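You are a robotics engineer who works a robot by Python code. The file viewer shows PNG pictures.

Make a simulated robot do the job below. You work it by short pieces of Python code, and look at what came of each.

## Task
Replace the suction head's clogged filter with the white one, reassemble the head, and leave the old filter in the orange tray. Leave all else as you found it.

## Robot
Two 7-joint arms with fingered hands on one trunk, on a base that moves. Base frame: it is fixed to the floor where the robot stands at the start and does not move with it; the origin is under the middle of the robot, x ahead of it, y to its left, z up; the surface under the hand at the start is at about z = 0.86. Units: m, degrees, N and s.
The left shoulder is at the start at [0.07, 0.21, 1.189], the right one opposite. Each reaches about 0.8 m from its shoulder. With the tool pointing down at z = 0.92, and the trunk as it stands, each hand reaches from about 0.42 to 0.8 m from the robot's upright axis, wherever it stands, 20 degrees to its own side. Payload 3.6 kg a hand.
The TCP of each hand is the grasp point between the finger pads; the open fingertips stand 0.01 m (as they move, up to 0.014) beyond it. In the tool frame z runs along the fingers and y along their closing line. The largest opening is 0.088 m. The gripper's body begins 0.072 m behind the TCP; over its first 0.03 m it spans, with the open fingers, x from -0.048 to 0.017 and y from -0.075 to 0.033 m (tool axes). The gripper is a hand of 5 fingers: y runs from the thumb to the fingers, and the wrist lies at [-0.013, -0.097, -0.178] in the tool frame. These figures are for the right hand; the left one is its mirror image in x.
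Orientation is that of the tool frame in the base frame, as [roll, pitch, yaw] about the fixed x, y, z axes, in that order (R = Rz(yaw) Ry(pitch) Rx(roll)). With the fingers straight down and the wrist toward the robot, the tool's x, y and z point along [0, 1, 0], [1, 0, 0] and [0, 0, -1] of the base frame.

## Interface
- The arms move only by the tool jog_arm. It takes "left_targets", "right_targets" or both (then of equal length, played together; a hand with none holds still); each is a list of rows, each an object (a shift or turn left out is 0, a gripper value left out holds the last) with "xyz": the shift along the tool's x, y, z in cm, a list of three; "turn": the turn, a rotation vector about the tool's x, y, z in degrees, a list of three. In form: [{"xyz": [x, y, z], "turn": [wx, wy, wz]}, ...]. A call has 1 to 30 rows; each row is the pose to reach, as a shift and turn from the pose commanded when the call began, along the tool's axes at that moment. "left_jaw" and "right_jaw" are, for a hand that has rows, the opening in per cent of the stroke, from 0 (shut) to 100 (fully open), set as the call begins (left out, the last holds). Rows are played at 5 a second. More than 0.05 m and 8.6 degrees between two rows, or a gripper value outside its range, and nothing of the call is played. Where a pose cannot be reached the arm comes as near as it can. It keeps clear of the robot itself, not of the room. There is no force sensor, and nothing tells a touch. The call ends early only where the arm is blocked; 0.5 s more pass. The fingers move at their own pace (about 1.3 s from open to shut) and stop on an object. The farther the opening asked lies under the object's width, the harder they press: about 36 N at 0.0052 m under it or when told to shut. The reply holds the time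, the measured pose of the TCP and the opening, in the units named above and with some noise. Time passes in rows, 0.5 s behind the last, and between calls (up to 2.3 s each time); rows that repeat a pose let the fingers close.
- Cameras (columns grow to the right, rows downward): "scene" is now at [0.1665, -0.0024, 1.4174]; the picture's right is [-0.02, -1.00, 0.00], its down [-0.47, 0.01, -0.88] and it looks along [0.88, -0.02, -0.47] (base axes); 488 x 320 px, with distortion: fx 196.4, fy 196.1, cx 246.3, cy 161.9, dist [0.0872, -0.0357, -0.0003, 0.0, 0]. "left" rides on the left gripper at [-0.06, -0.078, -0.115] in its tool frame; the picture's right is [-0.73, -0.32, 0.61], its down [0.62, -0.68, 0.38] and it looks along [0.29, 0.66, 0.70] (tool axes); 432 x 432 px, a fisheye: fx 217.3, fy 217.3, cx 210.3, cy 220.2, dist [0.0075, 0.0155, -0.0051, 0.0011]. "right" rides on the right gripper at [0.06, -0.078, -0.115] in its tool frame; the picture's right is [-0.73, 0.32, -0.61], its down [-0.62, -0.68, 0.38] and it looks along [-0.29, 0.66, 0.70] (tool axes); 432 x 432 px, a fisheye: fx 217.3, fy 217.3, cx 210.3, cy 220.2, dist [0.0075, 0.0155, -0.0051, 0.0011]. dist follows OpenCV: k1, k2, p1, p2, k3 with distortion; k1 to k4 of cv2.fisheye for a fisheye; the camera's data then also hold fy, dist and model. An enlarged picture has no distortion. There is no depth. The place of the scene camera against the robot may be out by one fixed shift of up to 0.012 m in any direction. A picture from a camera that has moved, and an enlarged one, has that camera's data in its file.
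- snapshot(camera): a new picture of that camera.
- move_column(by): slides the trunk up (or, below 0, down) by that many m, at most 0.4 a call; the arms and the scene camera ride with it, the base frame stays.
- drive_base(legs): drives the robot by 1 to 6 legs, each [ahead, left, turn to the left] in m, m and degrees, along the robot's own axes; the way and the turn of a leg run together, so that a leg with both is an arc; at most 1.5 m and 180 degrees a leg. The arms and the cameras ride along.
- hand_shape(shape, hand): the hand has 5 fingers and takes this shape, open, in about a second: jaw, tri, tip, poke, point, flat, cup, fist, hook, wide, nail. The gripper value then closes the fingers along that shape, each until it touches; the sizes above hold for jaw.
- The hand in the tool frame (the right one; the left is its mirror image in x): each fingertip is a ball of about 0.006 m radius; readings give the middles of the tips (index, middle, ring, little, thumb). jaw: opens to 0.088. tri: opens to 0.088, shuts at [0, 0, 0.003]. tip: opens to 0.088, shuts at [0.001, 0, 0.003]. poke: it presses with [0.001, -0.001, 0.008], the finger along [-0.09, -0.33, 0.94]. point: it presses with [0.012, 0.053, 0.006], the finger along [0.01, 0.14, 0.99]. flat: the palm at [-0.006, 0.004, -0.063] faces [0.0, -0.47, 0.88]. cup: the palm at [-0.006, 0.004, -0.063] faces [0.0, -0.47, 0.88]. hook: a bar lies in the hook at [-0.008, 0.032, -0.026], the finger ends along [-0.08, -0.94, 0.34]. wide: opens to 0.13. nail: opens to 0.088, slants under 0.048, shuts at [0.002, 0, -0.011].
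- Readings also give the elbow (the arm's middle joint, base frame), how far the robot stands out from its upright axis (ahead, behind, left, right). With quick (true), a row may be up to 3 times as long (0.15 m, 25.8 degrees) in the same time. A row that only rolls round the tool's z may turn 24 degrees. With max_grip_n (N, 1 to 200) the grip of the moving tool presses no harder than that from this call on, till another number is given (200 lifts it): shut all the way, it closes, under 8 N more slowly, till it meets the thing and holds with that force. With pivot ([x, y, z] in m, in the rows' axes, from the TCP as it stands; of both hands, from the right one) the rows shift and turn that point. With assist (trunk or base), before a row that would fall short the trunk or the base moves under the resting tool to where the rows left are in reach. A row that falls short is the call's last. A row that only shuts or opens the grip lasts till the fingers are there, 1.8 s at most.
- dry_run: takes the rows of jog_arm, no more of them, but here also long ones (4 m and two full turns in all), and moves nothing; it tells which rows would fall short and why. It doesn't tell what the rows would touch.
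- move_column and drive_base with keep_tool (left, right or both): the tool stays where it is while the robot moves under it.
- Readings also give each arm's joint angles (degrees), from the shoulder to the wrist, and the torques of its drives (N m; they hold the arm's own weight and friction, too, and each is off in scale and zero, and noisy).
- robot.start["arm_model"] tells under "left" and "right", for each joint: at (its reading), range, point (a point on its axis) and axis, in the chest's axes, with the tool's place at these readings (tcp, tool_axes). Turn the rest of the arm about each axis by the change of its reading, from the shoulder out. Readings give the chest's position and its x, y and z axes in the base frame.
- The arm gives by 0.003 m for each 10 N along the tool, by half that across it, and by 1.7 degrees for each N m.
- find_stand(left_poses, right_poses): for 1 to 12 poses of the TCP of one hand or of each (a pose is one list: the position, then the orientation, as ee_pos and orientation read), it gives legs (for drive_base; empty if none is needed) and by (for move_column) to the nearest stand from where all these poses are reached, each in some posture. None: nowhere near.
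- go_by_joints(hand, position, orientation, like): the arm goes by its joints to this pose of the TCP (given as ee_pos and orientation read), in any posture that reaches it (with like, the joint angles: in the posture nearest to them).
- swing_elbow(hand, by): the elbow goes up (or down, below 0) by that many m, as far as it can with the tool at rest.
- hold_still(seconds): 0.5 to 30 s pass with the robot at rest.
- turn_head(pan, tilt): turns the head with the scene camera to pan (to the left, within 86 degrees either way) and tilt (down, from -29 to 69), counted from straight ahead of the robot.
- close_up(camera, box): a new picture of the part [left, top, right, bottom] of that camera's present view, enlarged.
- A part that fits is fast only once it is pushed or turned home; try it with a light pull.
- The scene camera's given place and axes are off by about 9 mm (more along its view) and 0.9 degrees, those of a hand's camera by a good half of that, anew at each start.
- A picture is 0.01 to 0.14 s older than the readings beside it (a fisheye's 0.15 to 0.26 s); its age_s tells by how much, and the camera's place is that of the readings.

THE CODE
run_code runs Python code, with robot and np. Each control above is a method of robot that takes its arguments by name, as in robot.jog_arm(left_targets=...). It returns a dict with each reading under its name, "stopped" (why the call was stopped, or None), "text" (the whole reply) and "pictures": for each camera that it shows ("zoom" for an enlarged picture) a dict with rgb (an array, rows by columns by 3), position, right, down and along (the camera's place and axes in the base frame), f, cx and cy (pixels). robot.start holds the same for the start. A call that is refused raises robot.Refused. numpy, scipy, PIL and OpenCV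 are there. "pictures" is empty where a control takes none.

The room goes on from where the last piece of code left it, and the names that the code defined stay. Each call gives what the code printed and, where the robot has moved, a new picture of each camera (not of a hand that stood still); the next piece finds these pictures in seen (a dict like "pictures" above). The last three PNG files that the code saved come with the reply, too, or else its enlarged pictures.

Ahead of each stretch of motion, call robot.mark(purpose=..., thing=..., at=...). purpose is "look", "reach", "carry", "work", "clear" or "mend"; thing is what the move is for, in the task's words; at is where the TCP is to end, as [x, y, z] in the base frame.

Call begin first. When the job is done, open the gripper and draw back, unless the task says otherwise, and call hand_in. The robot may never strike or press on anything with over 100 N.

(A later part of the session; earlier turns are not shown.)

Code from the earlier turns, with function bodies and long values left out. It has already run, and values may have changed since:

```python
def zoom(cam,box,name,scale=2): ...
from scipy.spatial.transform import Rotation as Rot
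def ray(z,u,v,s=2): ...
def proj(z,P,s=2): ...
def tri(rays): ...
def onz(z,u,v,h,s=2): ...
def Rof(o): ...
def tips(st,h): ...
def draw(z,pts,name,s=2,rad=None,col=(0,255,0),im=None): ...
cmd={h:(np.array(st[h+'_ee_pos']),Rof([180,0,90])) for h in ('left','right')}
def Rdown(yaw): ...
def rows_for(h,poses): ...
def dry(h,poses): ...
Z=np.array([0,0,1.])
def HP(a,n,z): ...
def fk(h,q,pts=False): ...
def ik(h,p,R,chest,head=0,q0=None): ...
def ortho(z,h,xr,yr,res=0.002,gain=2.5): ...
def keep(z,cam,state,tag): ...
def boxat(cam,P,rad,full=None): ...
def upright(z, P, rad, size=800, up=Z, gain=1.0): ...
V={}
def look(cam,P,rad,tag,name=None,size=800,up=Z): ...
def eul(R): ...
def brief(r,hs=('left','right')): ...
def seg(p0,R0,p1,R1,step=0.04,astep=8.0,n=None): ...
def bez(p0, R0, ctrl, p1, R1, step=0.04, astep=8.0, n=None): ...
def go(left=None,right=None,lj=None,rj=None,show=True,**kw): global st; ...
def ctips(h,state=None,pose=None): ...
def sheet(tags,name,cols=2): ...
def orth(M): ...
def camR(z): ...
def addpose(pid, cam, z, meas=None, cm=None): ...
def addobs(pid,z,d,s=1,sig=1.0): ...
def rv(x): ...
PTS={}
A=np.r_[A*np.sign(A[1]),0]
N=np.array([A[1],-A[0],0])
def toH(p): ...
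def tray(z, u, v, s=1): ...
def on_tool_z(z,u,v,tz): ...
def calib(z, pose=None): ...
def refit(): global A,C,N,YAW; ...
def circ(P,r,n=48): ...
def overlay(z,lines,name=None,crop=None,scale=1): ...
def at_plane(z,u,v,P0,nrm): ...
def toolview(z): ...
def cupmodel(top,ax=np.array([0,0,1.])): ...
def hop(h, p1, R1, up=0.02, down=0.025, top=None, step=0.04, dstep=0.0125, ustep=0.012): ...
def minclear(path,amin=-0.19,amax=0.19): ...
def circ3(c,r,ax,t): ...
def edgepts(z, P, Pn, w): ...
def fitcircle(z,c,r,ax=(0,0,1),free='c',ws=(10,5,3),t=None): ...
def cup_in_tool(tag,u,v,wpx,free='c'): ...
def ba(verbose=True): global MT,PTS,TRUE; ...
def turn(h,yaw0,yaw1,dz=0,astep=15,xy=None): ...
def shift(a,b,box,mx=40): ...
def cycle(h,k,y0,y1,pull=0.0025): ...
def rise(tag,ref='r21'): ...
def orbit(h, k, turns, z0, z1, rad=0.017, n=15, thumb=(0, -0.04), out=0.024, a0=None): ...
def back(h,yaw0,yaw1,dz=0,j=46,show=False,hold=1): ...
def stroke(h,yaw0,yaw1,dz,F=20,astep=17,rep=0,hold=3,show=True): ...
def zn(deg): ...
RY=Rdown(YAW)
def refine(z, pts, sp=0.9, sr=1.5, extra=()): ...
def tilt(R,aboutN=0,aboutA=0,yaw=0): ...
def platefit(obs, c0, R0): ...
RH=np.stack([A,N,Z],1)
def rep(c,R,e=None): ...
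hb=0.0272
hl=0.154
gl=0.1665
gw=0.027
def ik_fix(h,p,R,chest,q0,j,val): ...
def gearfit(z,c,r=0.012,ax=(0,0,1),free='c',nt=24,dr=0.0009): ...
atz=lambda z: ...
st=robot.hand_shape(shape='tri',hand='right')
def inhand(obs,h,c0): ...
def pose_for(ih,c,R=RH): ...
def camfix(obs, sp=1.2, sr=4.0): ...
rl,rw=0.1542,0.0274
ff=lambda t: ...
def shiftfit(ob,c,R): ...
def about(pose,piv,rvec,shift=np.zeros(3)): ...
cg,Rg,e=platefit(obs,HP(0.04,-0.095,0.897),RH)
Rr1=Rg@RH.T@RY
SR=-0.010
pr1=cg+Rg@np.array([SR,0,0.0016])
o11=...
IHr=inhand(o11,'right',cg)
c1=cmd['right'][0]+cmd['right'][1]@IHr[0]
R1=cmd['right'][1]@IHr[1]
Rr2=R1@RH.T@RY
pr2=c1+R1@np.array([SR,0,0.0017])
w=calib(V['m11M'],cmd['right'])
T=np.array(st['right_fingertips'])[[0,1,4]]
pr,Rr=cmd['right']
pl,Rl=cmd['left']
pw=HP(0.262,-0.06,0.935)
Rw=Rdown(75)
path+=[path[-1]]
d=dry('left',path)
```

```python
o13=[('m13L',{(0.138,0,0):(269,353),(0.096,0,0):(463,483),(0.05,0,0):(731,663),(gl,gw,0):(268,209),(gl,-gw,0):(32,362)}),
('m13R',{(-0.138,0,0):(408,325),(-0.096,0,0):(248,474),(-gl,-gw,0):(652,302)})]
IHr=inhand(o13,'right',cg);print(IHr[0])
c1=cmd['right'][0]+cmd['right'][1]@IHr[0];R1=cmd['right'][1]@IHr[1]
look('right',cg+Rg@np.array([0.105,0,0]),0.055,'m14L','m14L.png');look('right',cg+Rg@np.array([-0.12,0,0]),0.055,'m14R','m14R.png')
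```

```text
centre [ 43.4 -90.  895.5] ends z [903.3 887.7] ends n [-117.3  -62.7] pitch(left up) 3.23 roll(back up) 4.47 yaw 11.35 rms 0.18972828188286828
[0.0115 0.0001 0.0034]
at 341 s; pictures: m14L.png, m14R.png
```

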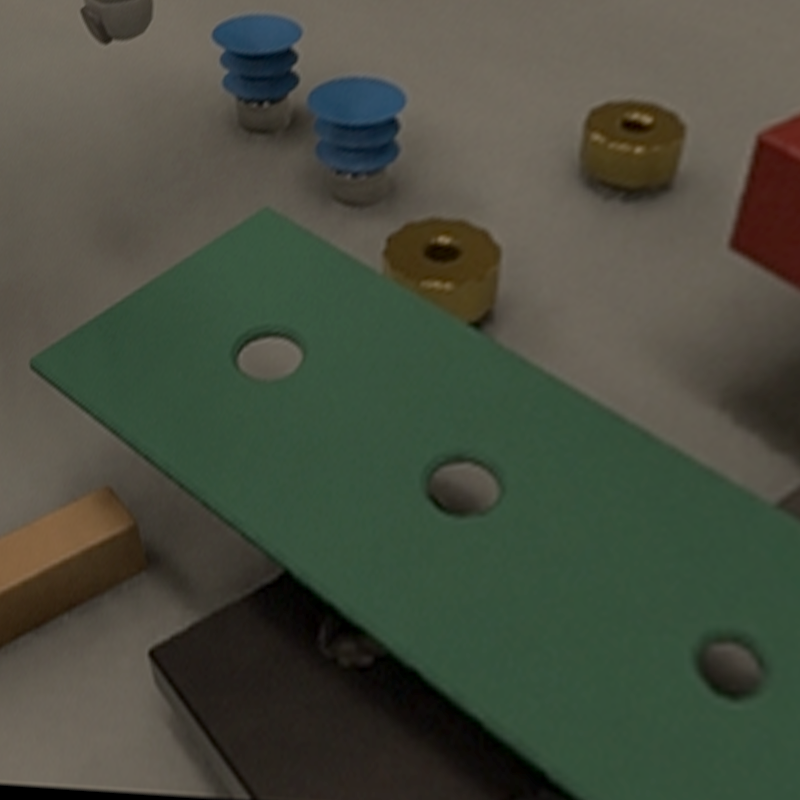

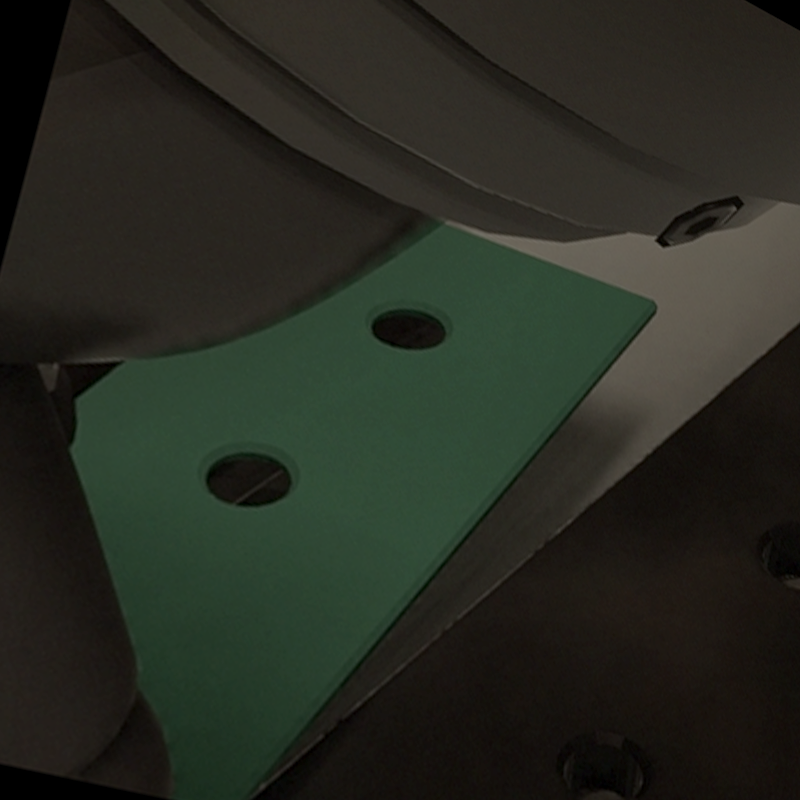

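```python
st=robot.hold_still(seconds=1.0);print(st['time'],st['right_width'],st['right_fingertips'])
look('right',cg+Rg@np.array([0.105,0,0]),0.055,'m15L','m15L.png');look('right',cg+Rg@np.array([-0.12,0,0]),0.055,'m15R','m15R.png')
```

```text
342.3 0.0523 [[0.0067, 0.0319, 0.0034], [-0.006, 0.0321, 0.0031], [-0.0211, -0.0046, -0.0543], [-0.0309, -0.0049, -0.0595], [-0.0004, -0.0328, 0.0033]]
at 342 s; pictures: scene, m15L.png, m15R.png
```

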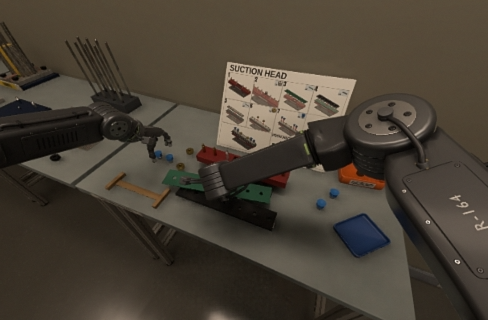

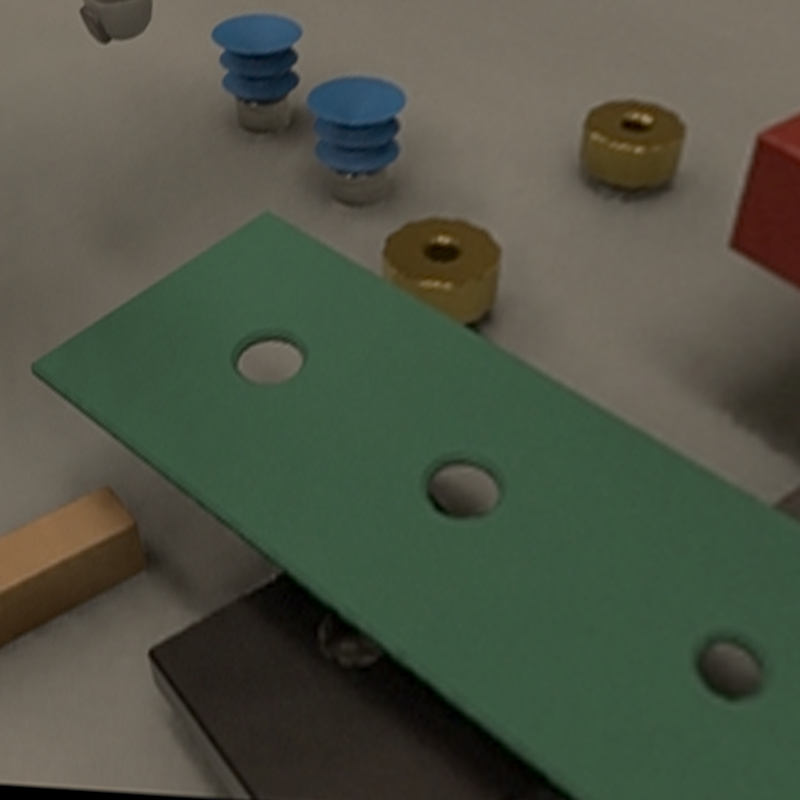

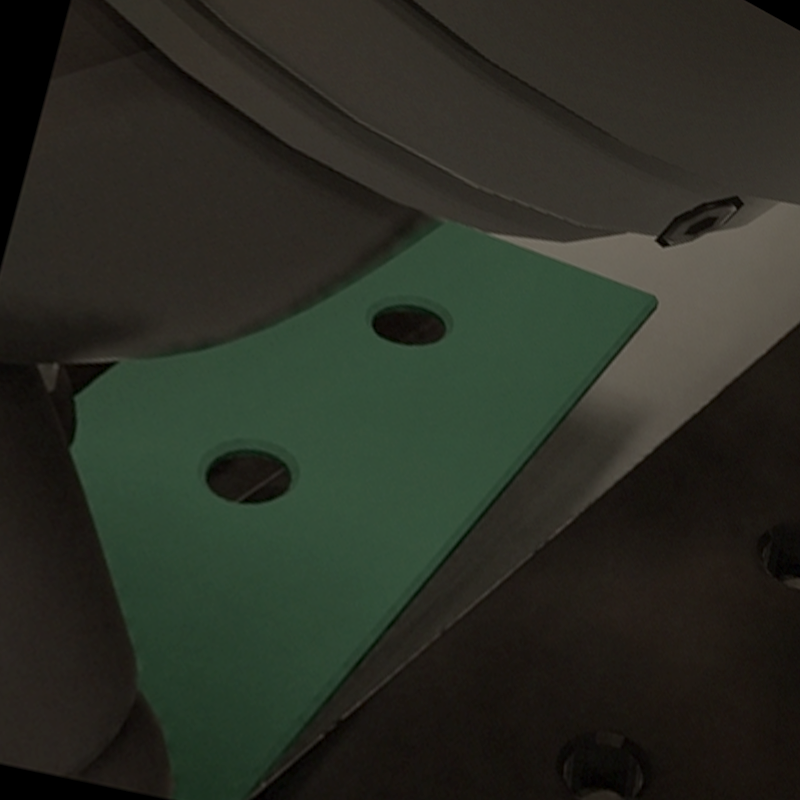

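```python
o15=[('m15L',{(0.138,0,0):(269,357),(0.096,0,0):(463,485),(0.05,0,0):(730,664),(gl,gw,0):(268,213),(gl,-gw,0):(34,367)}),
('m15R',{(-0.138,0,0):(409,321),(-0.096,0,0):(248,471),(-gl,-gw,0):(653,297)})]
IHr=inhand(o15,'right',cg);print(IHr[0])
pr,Rr=cmd['right']
RT=tilt(RH,1.2)
pt,Rt=pose_for(IHr,HP(0,0,0.9745),RT)
print(np.round(toH(pt),4),np.round(Rot.from_matrix(Rt@RY.T).as_rotvec(degrees=True)@RH,2))
pm=pr+0.035*Z-0.008*N-0.008*A
path=[(pr+0.004*Z-0.003*N,tilt(Rr,0,0,-1))]
path+=seg(*path[-1],pm,Rt,n=3)
path+=bez(pm,Rt,[pm+0.04*Z,HP(-0.005,-0.07,0.995),pt+0.02*Z-0.01*N],pt,Rt,step=0.025)[:]
path+=[path[-1]]*3
for p,R in path:
    c=p+R@IHr[0];Rq=R@IHr[1]
    print(np.round(toH(c),3),'BR',np.round(toH(c+Rq@[-gl,gw,0]),3),'FR',np.round(toH(c+Rq@[-gl,-gw,0]),3),'BL',np.round(toH(c+Rq@[gl,gw,0]),3))
d=dry('right',path);print(d[:100])
```

```text
centre [ 43.5 -90.  895.5] ends z [902.4 888.5] ends n [-117.3  -62.8] pitch(left up) 2.88 roll(back up) 4.65 yaw 11.32 rms 0.1815252146057524
[0.0115 0.0001 0.0035]
[-0.0119 -0.      0.9765] [1.38 7.39 0.  ]
[ 0.044 -0.093  0.899] BR [-0.115 -0.036  0.893] FR [-0.125 -0.089  0.889] BL [ 0.212 -0.096  0.91 ]
[ 0.041 -0.094  0.91 ] BR [-0.121 -0.047  0.904] FR [-0.127 -0.101  0.901] BL [ 0.209 -0.087  0.918]
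[ 0.038 -0.095  0.92 ] BR [-0.126 -0.058  0.915] FR [-0.129 -0.112  0.914] BL [ 0.206 -0.078  0.926]
[ 0.036 -0.096  0.93 ] BR [-0.131 -0.069  0.927] FR [-0.131 -0.123  0.927] BL [ 0.202 -0.069  0.934]
[ 0.035 -0.095  0.942] BR [-0.132 -0.068  0.938] FR [-0.132 -0.122  0.938] BL [ 0.201 -0.068  0.945]
[ 0.031 -0.09   0.957] BR [-0.136 -0.063  0.953] FR [-0.136 -0.117  0.953] BL [ 0.197 -0.063  0.96 ]
[ 0.023 -0.079  0.971] BR [-0.143 -0.052  0.968] FR [-0.143 -0.106  0.968] BL [ 0.19  -0.052  0.975]
[ 0.015 -0.062  0.981] BR [-0.151 -0.035  0.978] FR [-0.151 -0.089  0.978] BL [ 0.182 -0.035  0.985]
[ 0.008 -0.043  0.986] BR [-0.158 -0.016  0.983] FR [-0.158 -0.07   0.983] BL [ 0.175 -0.016  0.99 ]
[ 0.003 -0.024  0.986] BR [-0.163  0.003  0.983] FR [-0.163 -0.051  0.983] BL [0.17  0.003 0.99 ]
[ 0.001 -0.008  0.982] BR [-0.166  0.019  0.979] FR [-0.166 -0.035  0.979] BL [0.167 0.019 0.986]
[0.    0.    0.974] BR [-0.166  0.027  0.971] FR [-0.166 -0.027  0.971] BL [0.166 0.027 0.978]
[0.    0.    0.974] BR [-0.166  0.027  0.971] FR [-0.166 -0.027  0.971] BL [0.166 0.027 0.978]
[0.    0.    0.974] BR [-0.166  0.027  0.971] FR [-0.166 -0.027  0.971] BL [0.166 0.027 0.978]
[0.    0.    0.974] BR [-0.166  0.027  0.971] FR [-0.166 -0.027  0.971] BL [0.166 0.027 0.978]
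every row is in reach
right fingertips at the last pose, as now bent (base frame): [[0.724, 0.065, 0
at 342 s; pictures: scene
```

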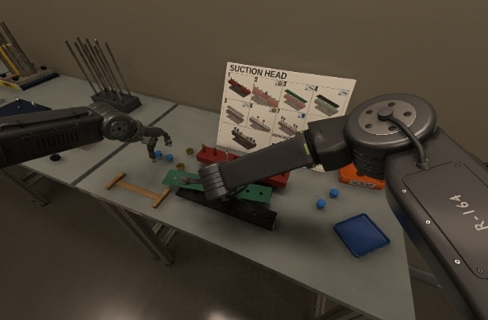

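```python
robot.mark(purpose="carry",thing="green gasket",at=pose_for(IHr,HP(0,0,0.9287))[0].tolist())
r=go(right=path,max_grip_n=7)
look('right',HP(0.12,0,0.965),0.05,'m16L','m16L.png');look('right',HP(-0.12,0,0.965),0.05,'m16R','m16R.png');look('left',HP(0.125,0,0.96),0.045,'m16l','m16l.png')
```

```text
t 345.4 stopped None
right pos [0.6921, 0.0697, 0.9768] err mm [-1.   0.5  0.3] ori [-178.5, -7.4, 68.5] rot err [0.1 0.1 0. ] w 0.0515
   q [106.8, 7.7, -118.3, 85.9, -109.8, 65.9, -69.6] tau [16.43, 1.12, 5.01, -2.33, -0.41, 0.07, -0.01]
   tips [[0.0067, 0.0319, 0.0034], [-0.006, 0.0321, 0.0031], [-0.021, -0.0041, -0.0554], [-0.0309, -0.0043, -0.0593], [0.0015, -0.0318, 0.003]]
at 345 s; pictures: scene, right, m16L.png, m16R.png, m16l.png
```

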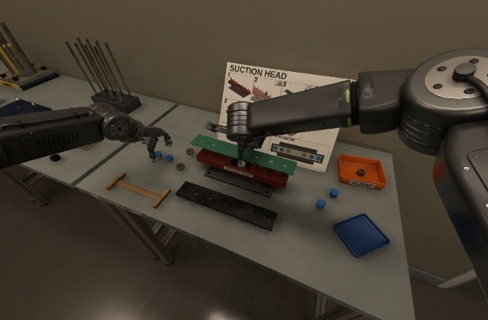

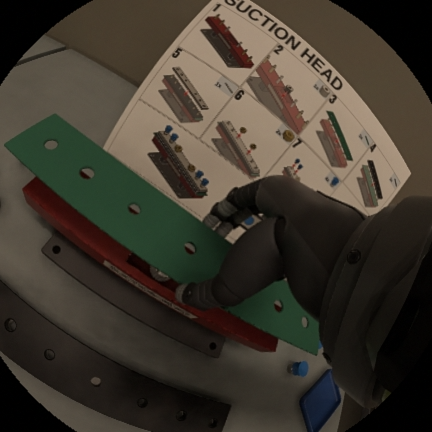

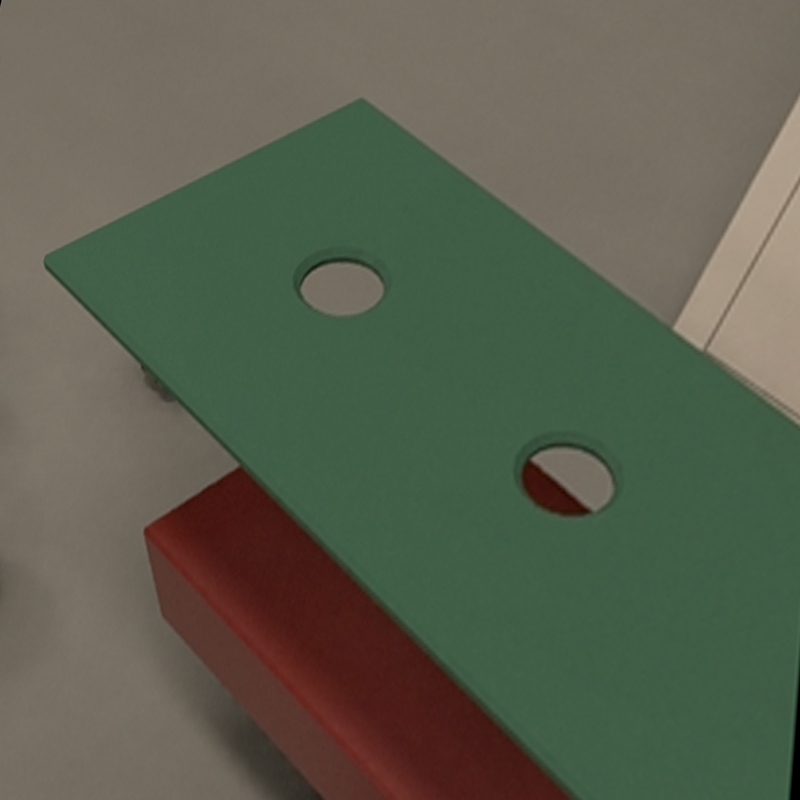

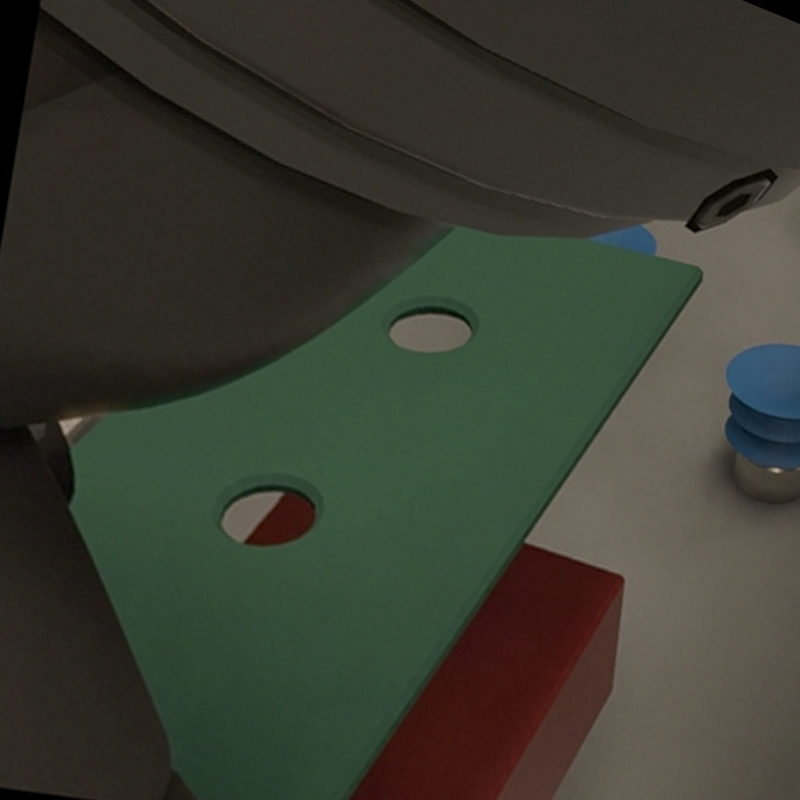

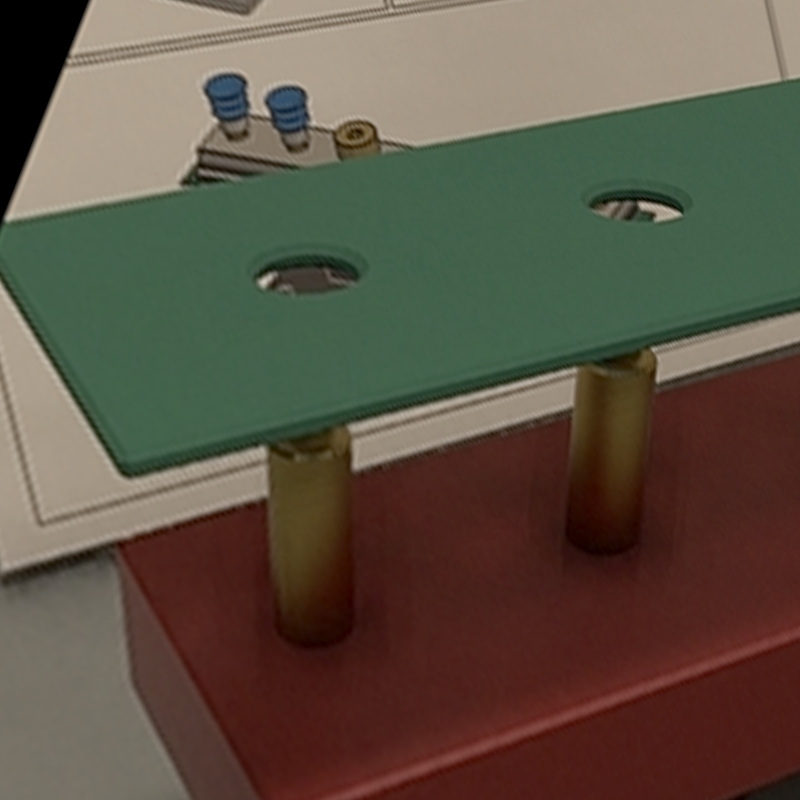

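```python
fR=camfix([('m16L',{(rl,-rw,0.926):(147,529),'redFLbot':(162,613)}),('m16R',{(-rl,-rw,0.926):(622,578),'redFRbot':(612,690)})])
fL=camfix([('m16l',{(0.138,0,0.926):(314,628),(0.096,0,0.926):(603,538),(rl,rw,0.926):(118,543)})])
o16=[('m16L',{(0.138,0,0):(342,282),(0.096,0,0):(568,474),(gl,gw,0):(362,99),(gl,-gw,0):(46,259)}),
('m16R',{(-0.138,0,0):(430,324),(-0.096,0,0):(269,509),(-gl,-gw,0):(698,268)})]
ol=[('m16l',{(0.138,0,0):(308,270),(0.096,0,0):(636,203),(gl,-gw,0):(128,465)})]
c,R,e=platefit([(fR(t),d) for t,d in o16],HP(0,0,0.974),RH);rep(c,R,e)
c2,R2,e=platefit([(fR(t),d) for t,d in o16]+[(fL(t),d) for t,d in ol],HP(0,0,0.974),RH);rep(c2,R2,e)
IHr=inhand(o16,'right',HP(0,0,0.974));print(IHr[0])
```

```text
camfix [ 0.3 -0.2  0.1 -0.7 -0.4  1.9] res mm [ 0.  -0.3 -0.   0.3  0.1 -0.1 -0.2  0.1]
camfix [ 0.9 -0.3 -0.3 -0.1 -0.7  0.7] res mm [-0.   0.  -0.1 -0.   0.1 -0. ]
centre [ -0.7  -1.3 974.8] ends z [975.1 974.6] ends n [-0.7 -2. ] pitch(left up) 0.1 roll(back up) -0.74 yaw -0.27 rms 0.16461758563087717
centre [ -0.5  -1.3 974.8] ends z [974.8 974.8] ends n [-0.5 -2.1] pitch(left up) 0.0 roll(back up) -0.48 yaw -0.33 rms 0.1970646967158158
centre [ -0.1   0.4 974.3] ends z [974.4 974.2] ends n [ 1.4 -0.6] pitch(left up) 0.04 roll(back up) -0.71 yaw -0.42 rms 0.16461774260940695
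[0.0113 0.0004 0.0036]
at 345 s; pictures: none, as the robot has not moved
```

```python
pr,Rr=cmd['right']
IHw=(Rr.T@(c2-pr),Rr.T@R2)   # as the cameras see it against the head
path=[pose_for(IHw,HP(0,0,z),tilt(RH,pp)) for z,pp in ((0.9715,0.1),(0.968,0.2),(0.9645,0.3),(0.961,0.35),(0.9575,0.4),(0.954,0.5),(0.9505,0.55),(0.947,0.6),(0.945,0.7),(0.945,0.7))]
r=go(right=path,max_grip_n=7)
look('right',HP(0.12,0,0.945),0.05,'m17L','m17L.png');look('right',HP(-0.12,0,0.945),0.05,'m17R','m17R.png');look('scene',HP(0,0,0.94),0.18,'m17S','m17S.png')
```

```text
t 347.6 stopped None
right pos [0.6944, 0.0694, 0.9473] err mm [-0.1  0.3  0.8] ori [-178.8, -8.0, 68.9] rot err [0.  0.3 0.1] w 0.0526
   q [103.7, 7.1, -120.0, 85.0, -113.3, 63.7, -67.4] tau [15.88, 0.79, 4.74, -1.79, -0.42, 0.05, -0.04]
   tips [[0.0066, 0.0317, 0.0043], [-0.006, 0.0321, 0.0031], [-0.021, -0.0041, -0.0554], [-0.0309, -0.0043, -0.0593], [-0.0003, -0.0318, 0.0024]]
at 348 s; pictures: scene, right, m17L.png, m17R.png, m17S.png
```

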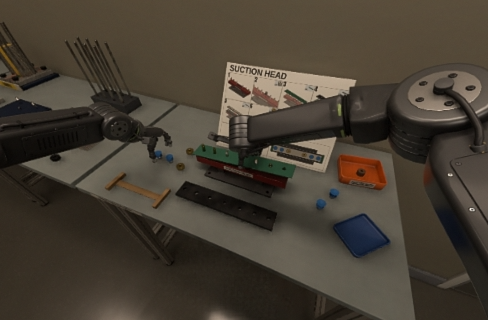

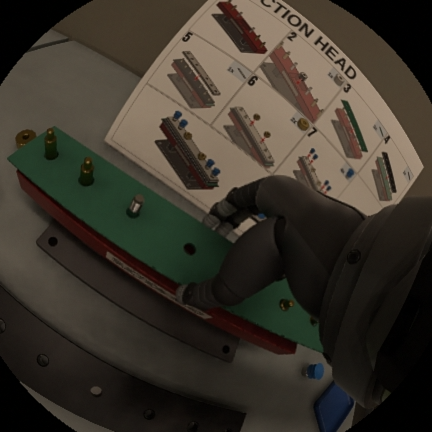

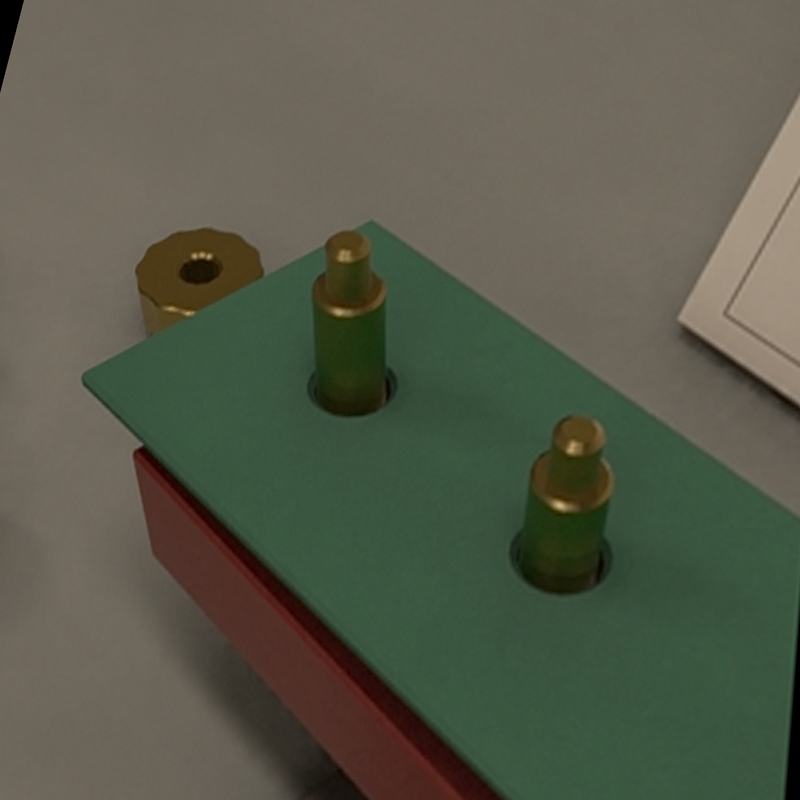

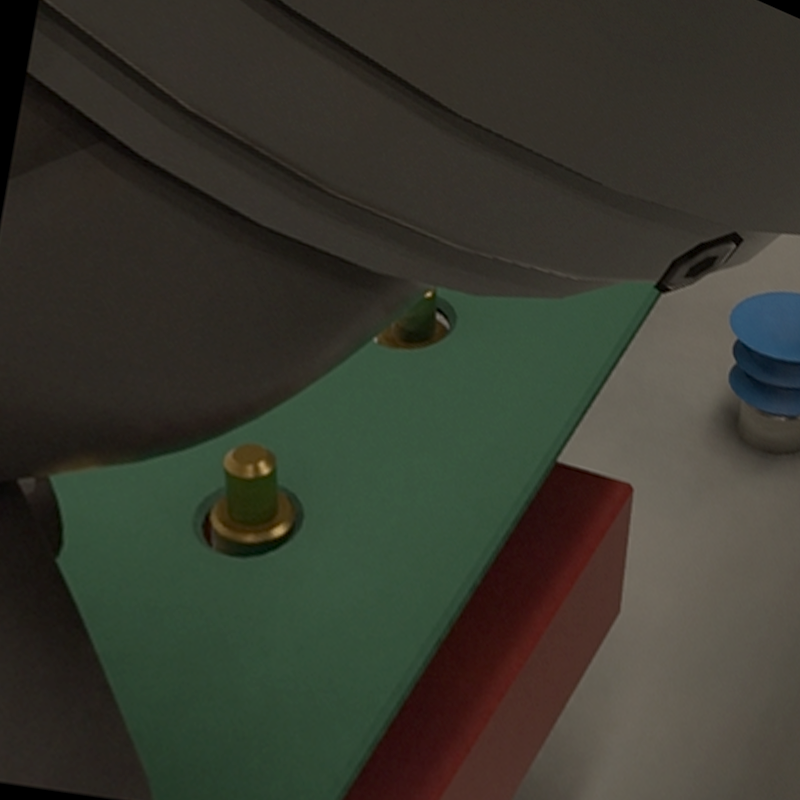

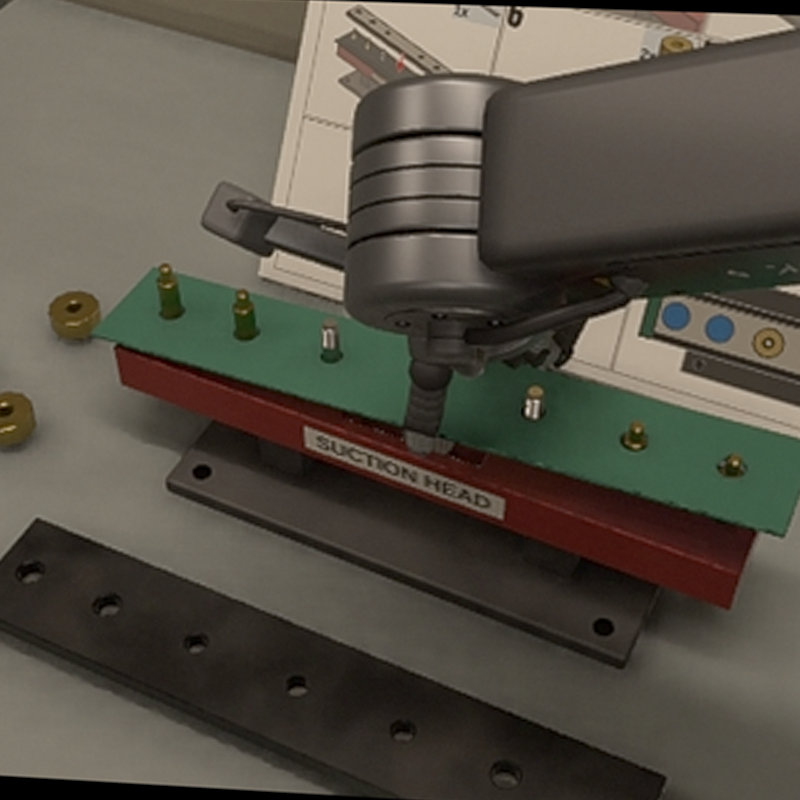

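```python
look('right',HP(-0.138,0,0.954),0.018,'m18a','m18a.png');look('scene',HP(-0.12,0,0.954),0.05,'m18b','m18b.png');look('left',HP(-0.117,0,0.954),0.05,'m18c','m18c.png')
fR=camfix([('m17L',{(rl,-rw,0.926):(135,455),'redFLbot':(152,552),(0.138,0,0.962):(347,240),(0.096,0,0.962):(578,429)}),('m17R',{(-rl,-rw,0.926):(631,486),'redFRbot':(620,610),(-0.096,0,0.962):(250,454)})])
o17=[('m17L',{(0.138,0,0):(352,386),(0.096,0,0):(560,556),(gl,gw,0):(373,222),(gl,-gw,0):(84,377)}),
('m17R',{(-0.138,0,0):(411,321),(-0.096,0,0):(248,520)})]
c,R,e=platefit([(fR(t),d) for t,d in o17],HP(0,0,0.945),RH);rep(c,R,e)
print(np.round(1000*toH(c+R@[-0.138,0,0]),1),np.round(1000*toH(c+R@[0.138,0,0]),1))
```

```text
Traceback (most recent call last):
  File "code122", line 1, in <module>
    look('right',HP(-0.138,0,0.954),0.018,'m18a','m18a.png');look('scene',HP(-0.12,0,0.954),0.05,'m18b','m18b.png');look('left',HP(-0.117,0,0.954),0.05,'m18c','m18c.png')
                                                                                                                    ~~~~^^^^^^^^^^^^^^^^^^^^^^^^^^^^^^^^^^^^^^^^^^^^^^^^^^
  File "code11", line 24, in look
    z=robot.close_up(camera=cam,box=boxat(cam,P,rad))['pictures']['zoom']
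      ~~~~~~~~~~~~~~^^^^^^^^^^^^^^^^^^^^^^^^^^^^^^^^^
Refused: the op, or a key or number that it needs
at 348 s; pictures: m18a.png, m18b.png
```

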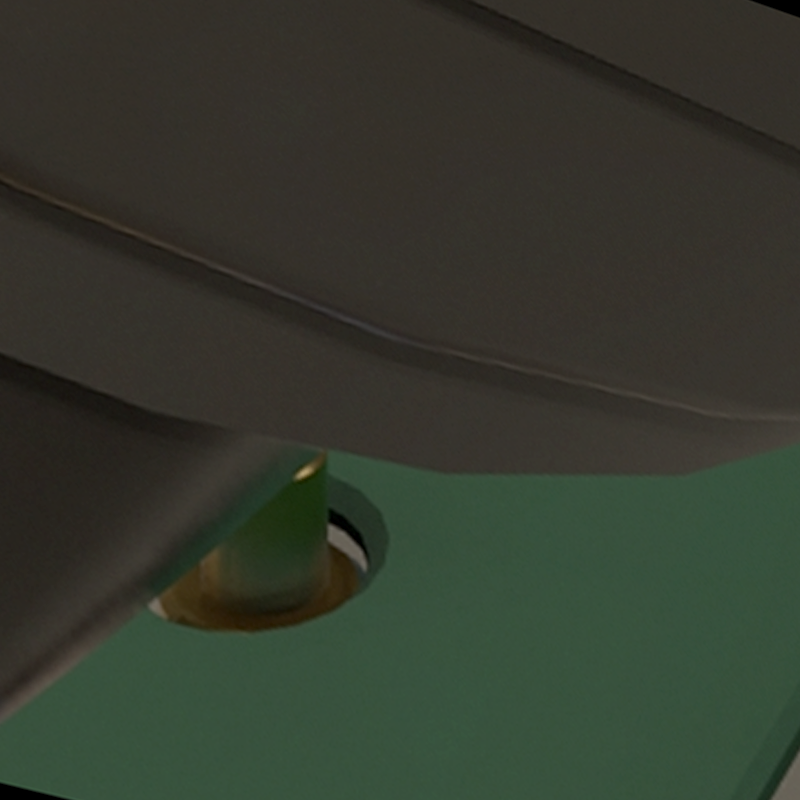

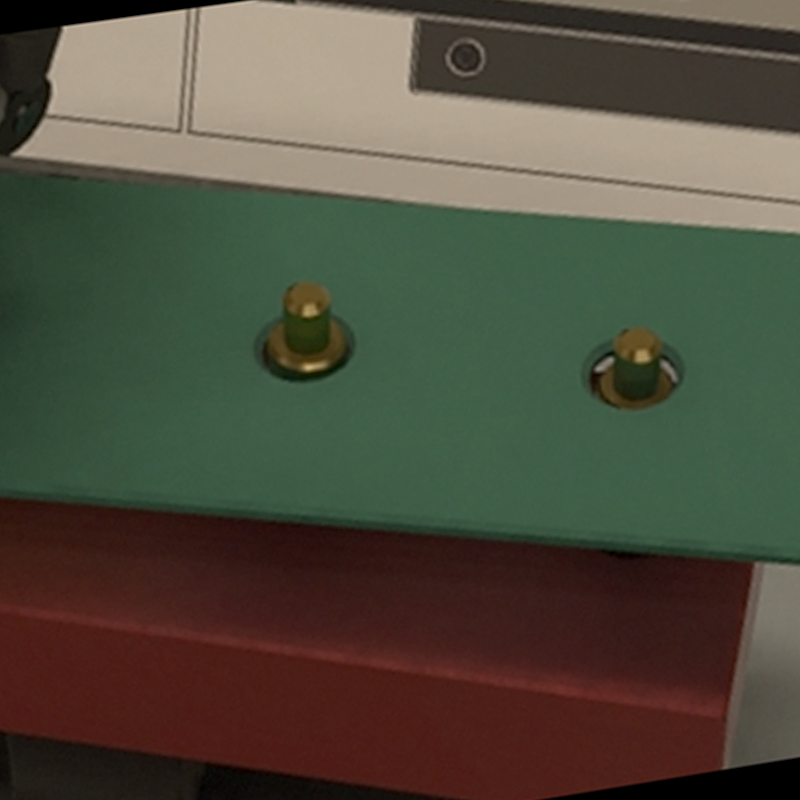

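```python
fR=camfix([('m17L',{(rl,-rw,0.926):(135,455),'redFLbot':(152,552),(0.138,0,0.962):(347,240),(0.096,0,0.962):(578,429)}),('m17R',{(-rl,-rw,0.926):(631,486),'redFRbot':(620,610),(-0.096,0,0.962):(250,454)})])
fS=camfix([('m18b',{(-0.138,0,0.962):(638,341),(-0.096,0,0.962):(307,295),(-rl,-rw,0.926):(726,712)})])
o17=[(fR('m17L'),{(0.138,0,0):(352,386),(0.096,0,0):(560,556),(gl,gw,0):(373,222),(gl,-gw,0):(84,377)}),
(fR('m17R'),{(-0.138,0,0):(411,321),(-0.096,0,0):(248,520)}),(fS('m18b'),{(-0.138,0,0):(633,373),(-0.096,0,0):(304,347)})]
c,R,e=platefit(o17,HP(0,0,0.945),RH);rep(c,R,e)
for s in (-0.138,-0.096,-0.05,0.05,0.096,0.138): print(s,np.round(1000*toH(c+R@[s,0,0]),1))
pr,Rr=cmd['right'];print(Rr.T@(c-pr))
```

```text
camfix [ 0.4  0.4  0.3 -2.8  0.7  2.1] res mm [ 0.1 -0.7 -0.   0.2 -0.   0.1 -0.1  0.   0.2 -0.3 -0.2  0.  -0.   0.2]
camfix [ 0.2 -0.  -0.1  1.4 -0.7 -0.9] res mm [ 0.2 -0.1  0.   0.1 -0.2 -0. ]
centre [  0.2   0.2 945. ] ends z [934.2 955.8] ends n [0.1 0.3] pitch(left up) -4.48 roll(back up) 0.36 yaw 0.05 rms 0.219629214252197
-0.138 [-137.4    0.3  955.8]
-0.096 [-95.5   0.3 952.5]
-0.05 [-49.7   0.2 948.9]
0.05 [ 50.    0.1 941.1]
0.096 [ 95.9   0.1 937.5]
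0.138 [137.8   0.1 934.2]
[ 0.0113 -0.001   0.0031]
at 348 s; pictures: none, as the robot has not moved
```

```python
pr,Rr=cmd['right']
sh=-0.0006*A-0.0003*N
path=[(pr+sh*min(1,k)+dz*Z,tilt(Rr,pp)) for k,dz,pp in ((0.7,0,0.8),(1,0,1.8),(1,-0.0005,2.8),(1,-0.002,3.5),(1,-0.0045,3.8),(1,-0.007,3.8),(1,-0.0095,3.8),(1,-0.012,3.8),(1,-0.0135,3.8),(1,-0.0135,3.8))]
r=go(right=path,max_grip_n=7)
look('right',HP(0.12,0,0.935),0.05,'m19L','m19L.png');look('right',HP(-0.12,0,0.935),0.05,'m19R','m19R.png');look('scene',HP(0,0,0.93),0.18,'m19S','m19S.png')
```

```text
t 349.7 stopped None
right pos [0.6934, 0.0686, 0.9328] err mm [-0.6 -0.  -0.2] ori [-179.0, -11.8, 68.8] rot err [-0.   0.1 -0.1] w 0.0522
   q [99.1, 10.3, -117.0, 87.0, -120.8, 63.4, -64.0] tau [15.94, 0.97, 4.75, -1.79, -0.42, 0.05, 0.0]
   tips [[0.0066, 0.0317, 0.0043], [-0.006, 0.0321, 0.0031], [-0.021, -0.0041, -0.0554], [-0.0309, -0.0043, -0.0593], [0.0006, -0.0323, 0.003]]
at 350 s; pictures: scene, right, m19L.png, m19R.png, m19S.png
```

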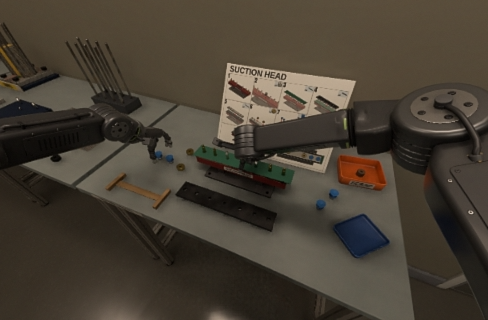

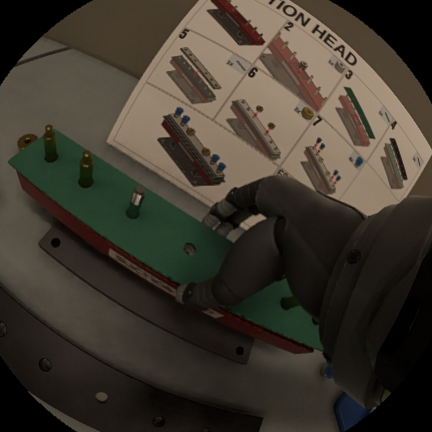

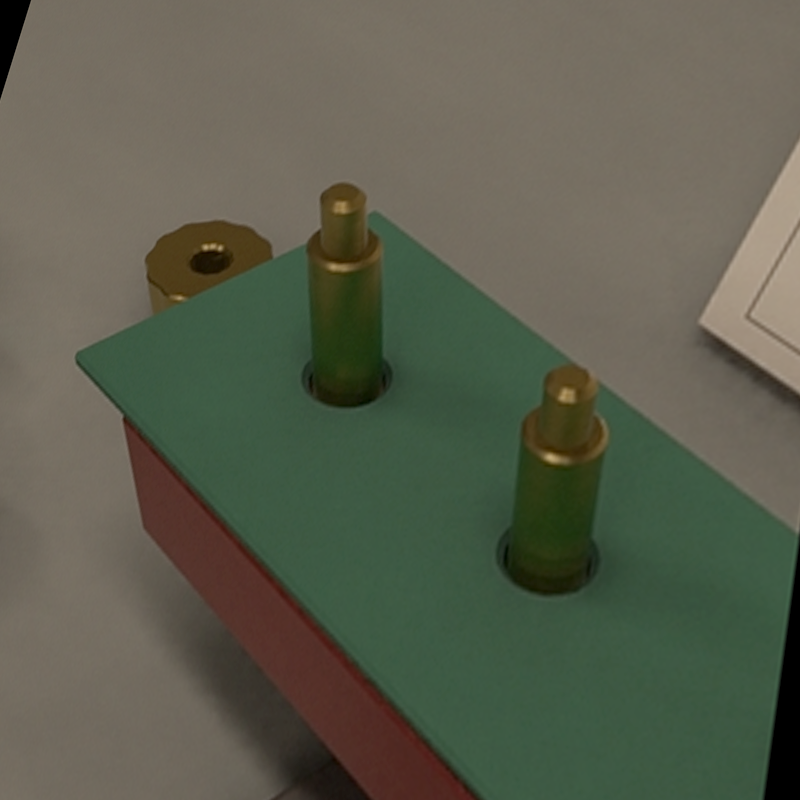

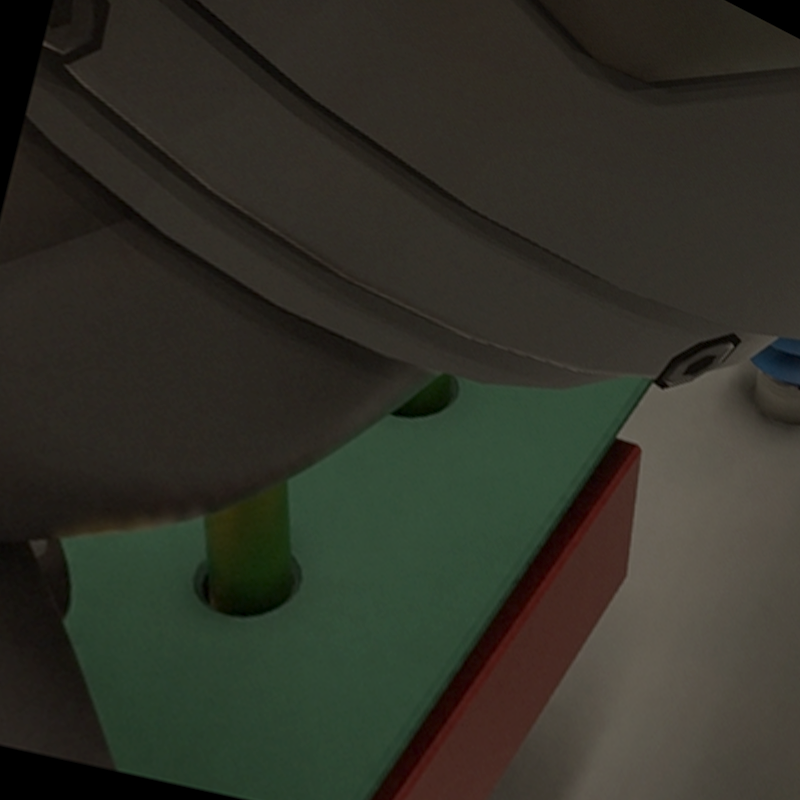

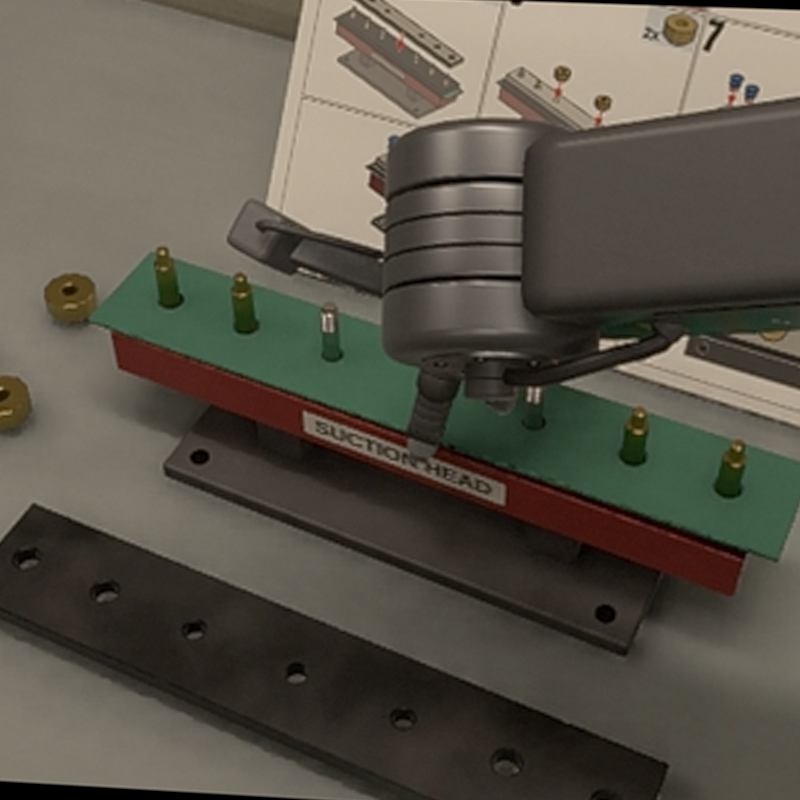

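```python
pr,Rr=cmd['right']
r=go(right=[(pr-0.0015*Z,Rr)],max_grip_n=7,show=False)
pr,Rr=cmd['right']
pb=HP(0.0004,-0.1298,0.8803-0.0024);Rbt=tilt(RY,0,0,0.26)
robot.mark(purpose="clear",thing="green gasket",at=(pr+0.025*Z).tolist())
path=[cmd['right']]*2+[(pr+0.008*Z,Rr),(pr+0.02*Z,tilt(Rr,-2))]
r=go(right=path,rj=80,max_grip_n=7,show=False)
robot.mark(purpose="reach",thing="black plate",at=pb.tolist())
pr,Rr=cmd['right']
path=bez(pr,Rr,[pr+0.02*Z-0.02*N,HP(0,-0.13,0.975)],pb+0.022*Z,Rbt,step=0.03)
path+=[path[-1]]*3
print([np.round(toH(p),3).tolist() for p,R in path]);d=dry('right',path);assert d.startswith('every'),d
r=go(right=path,max_grip_n=7)
look('right',HP(0.115,-0.13,0.88),0.055,'m20L','m20L.png');look('right',HP(-0.12,-0.13,0.88),0.055,'m20R','m20R.png');look('scene',HP(0,0,0.93),0.18,'m20S','m20S.png')
```

```text
[[-0.011, -0.011, 0.958], [-0.01, -0.031, 0.963], [-0.008, -0.055, 0.964], [-0.005, -0.08, 0.959], [-0.003, -0.104, 0.949], [-0.001, -0.121, 0.932], [0.0, -0.128, 0.914], [0.0, -0.13, 0.9], [0.0, -0.13, 0.9], [0.0, -0.13, 0.9], [0.0, -0.13, 0.9]]
t 354.9 stopped None
right pos [0.5757, 0.1292, 0.9004] err mm [-1.   1.2  0.5] ori [180.0, 0.0, 68.7] rot err [ 0.  -0.  -0.1] w 0.072
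   q [99.3, -5.5, -118.8, 94.2, -115.0, 80.4, -51.7] tau [13.85, 0.49, 4.88, -1.87, -0.25, 0.31, -0.08]
   tips [[0.0076, 0.041, 0.0038], [-0.0077, 0.0406, 0.0042], [-0.0208, -0.006, -0.0468], [-0.0312, -0.0074, -0.052], [-0.0002, -0.0418, 0.0031]]
at 355 s; pictures: scene, right, m20L.png, m20R.png, m20S.png
```

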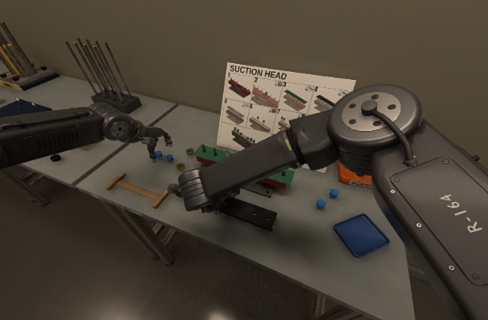

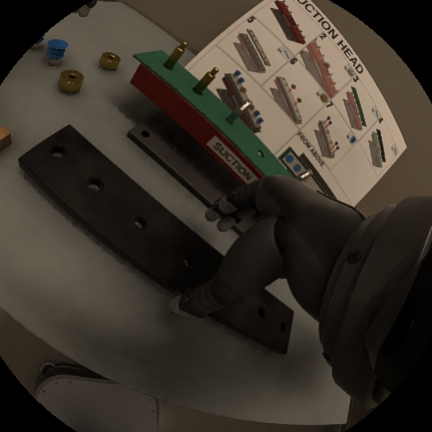

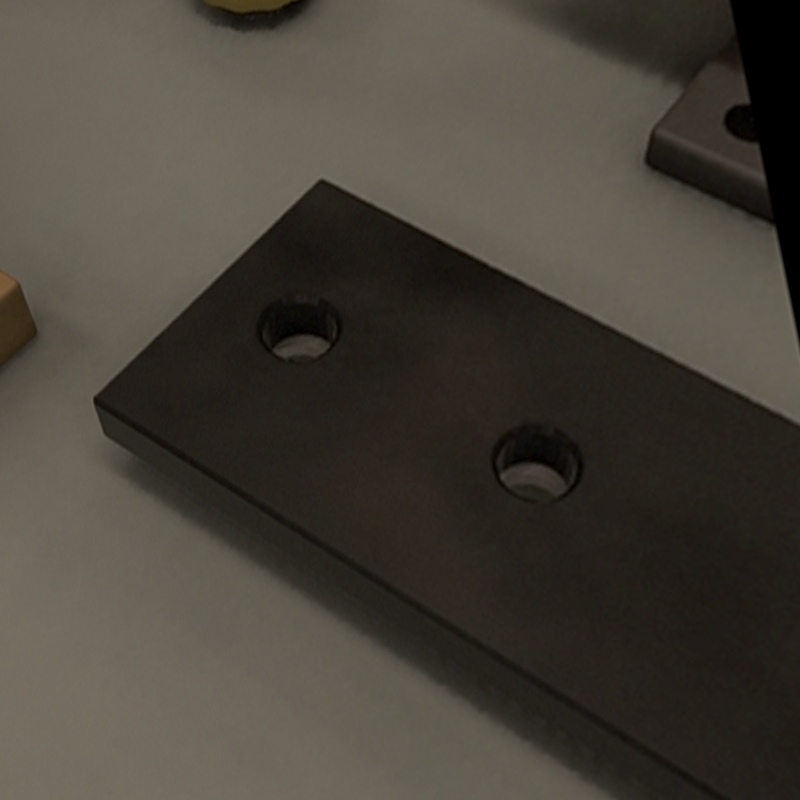

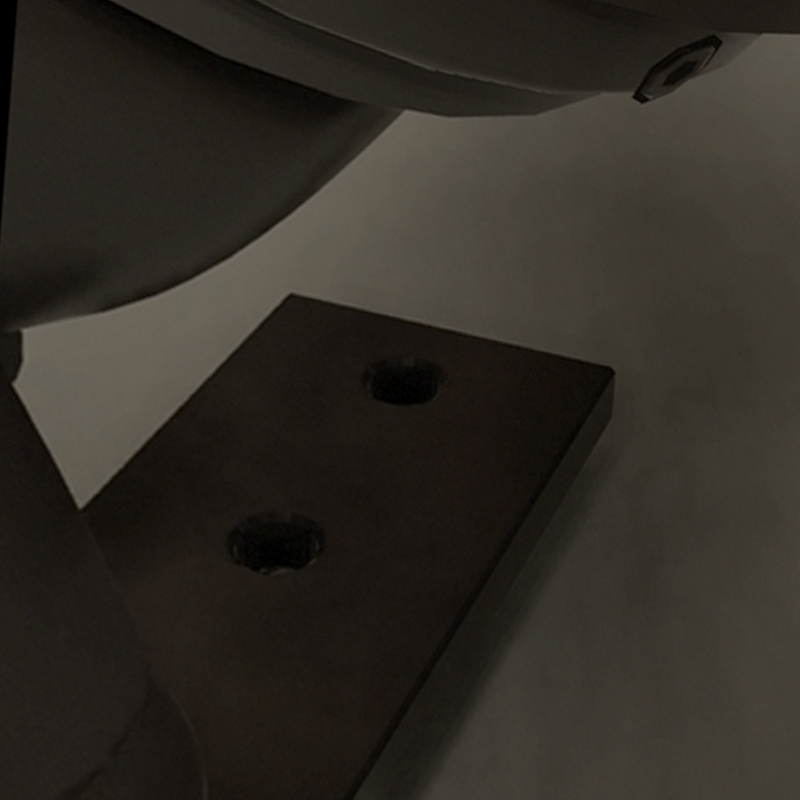

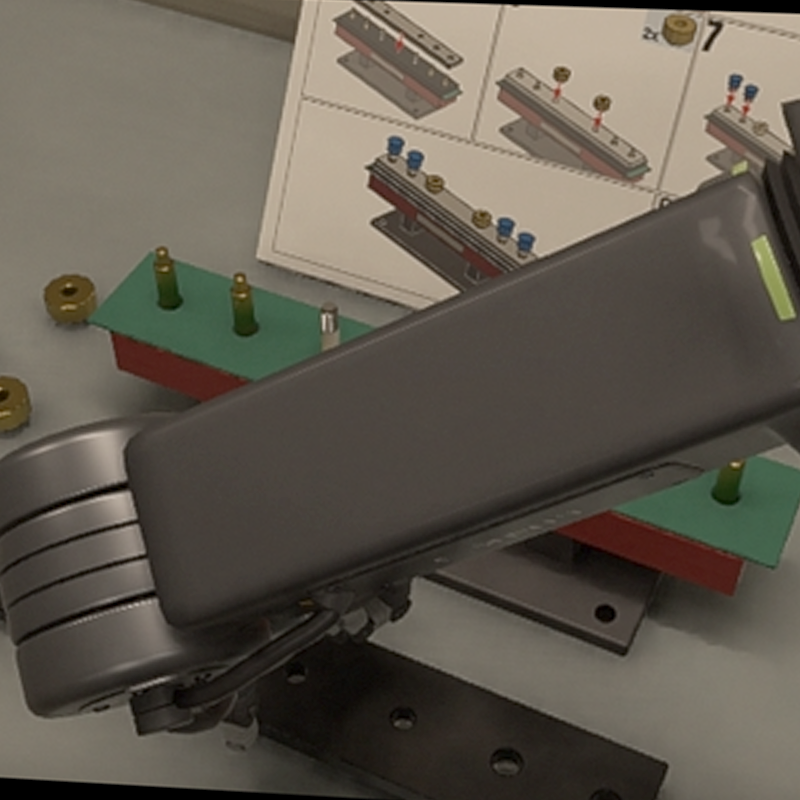

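```python
w=calib(V['m20S']);print('gasket corners expected',np.round(proj(w,np.array([PTS['greenFR'],PTS['greenFL'],PTS['greenBL'],PTS['redFRbot']]),1)).tolist())
o20=[('m20L',{(0.138,0,0):(299,328),(0.096,0,0):(537,463),(hl,hb,0):(322,180),(hl,-hb,0):(96,398)}),
('m20R',{(-0.138,0,0):(404,380),(-0.096,0,0):(276,543),(-hl,hb,0):(291,294),(-hl,-hb,0):(611,368)})]
IHb=inhand(o20,'right',pb)
c1=cmd['right'][0]+cmd['right'][1]@IHb[0];R1=cmd['right'][1]@IHb[1]
print([j['range'] for j in robot.start['arm_model']['right']['joints']] if 'joints' in robot.start['arm_model']['right'] else robot.start['arm_model']['right'].keys())
```

```text
gasket corners expected [[775.0, 567.0], [87.0, 320.0], [151.0, 252.0], [733.0, 596.0]]
centre [   0.8 -128.7  878.9] ends z [879.1 878.6] ends n [-129.7 -127.7] pitch(left up) 0.1 roll(back up) -0.08 yaw 0.41 rms 0.06562946376771567
dict_keys(['at', 'range', 'point', 'axis', 'slides', 'tcp', 'tool_axes'])
at 355 s; pictures: none, as the robot has not moved
```

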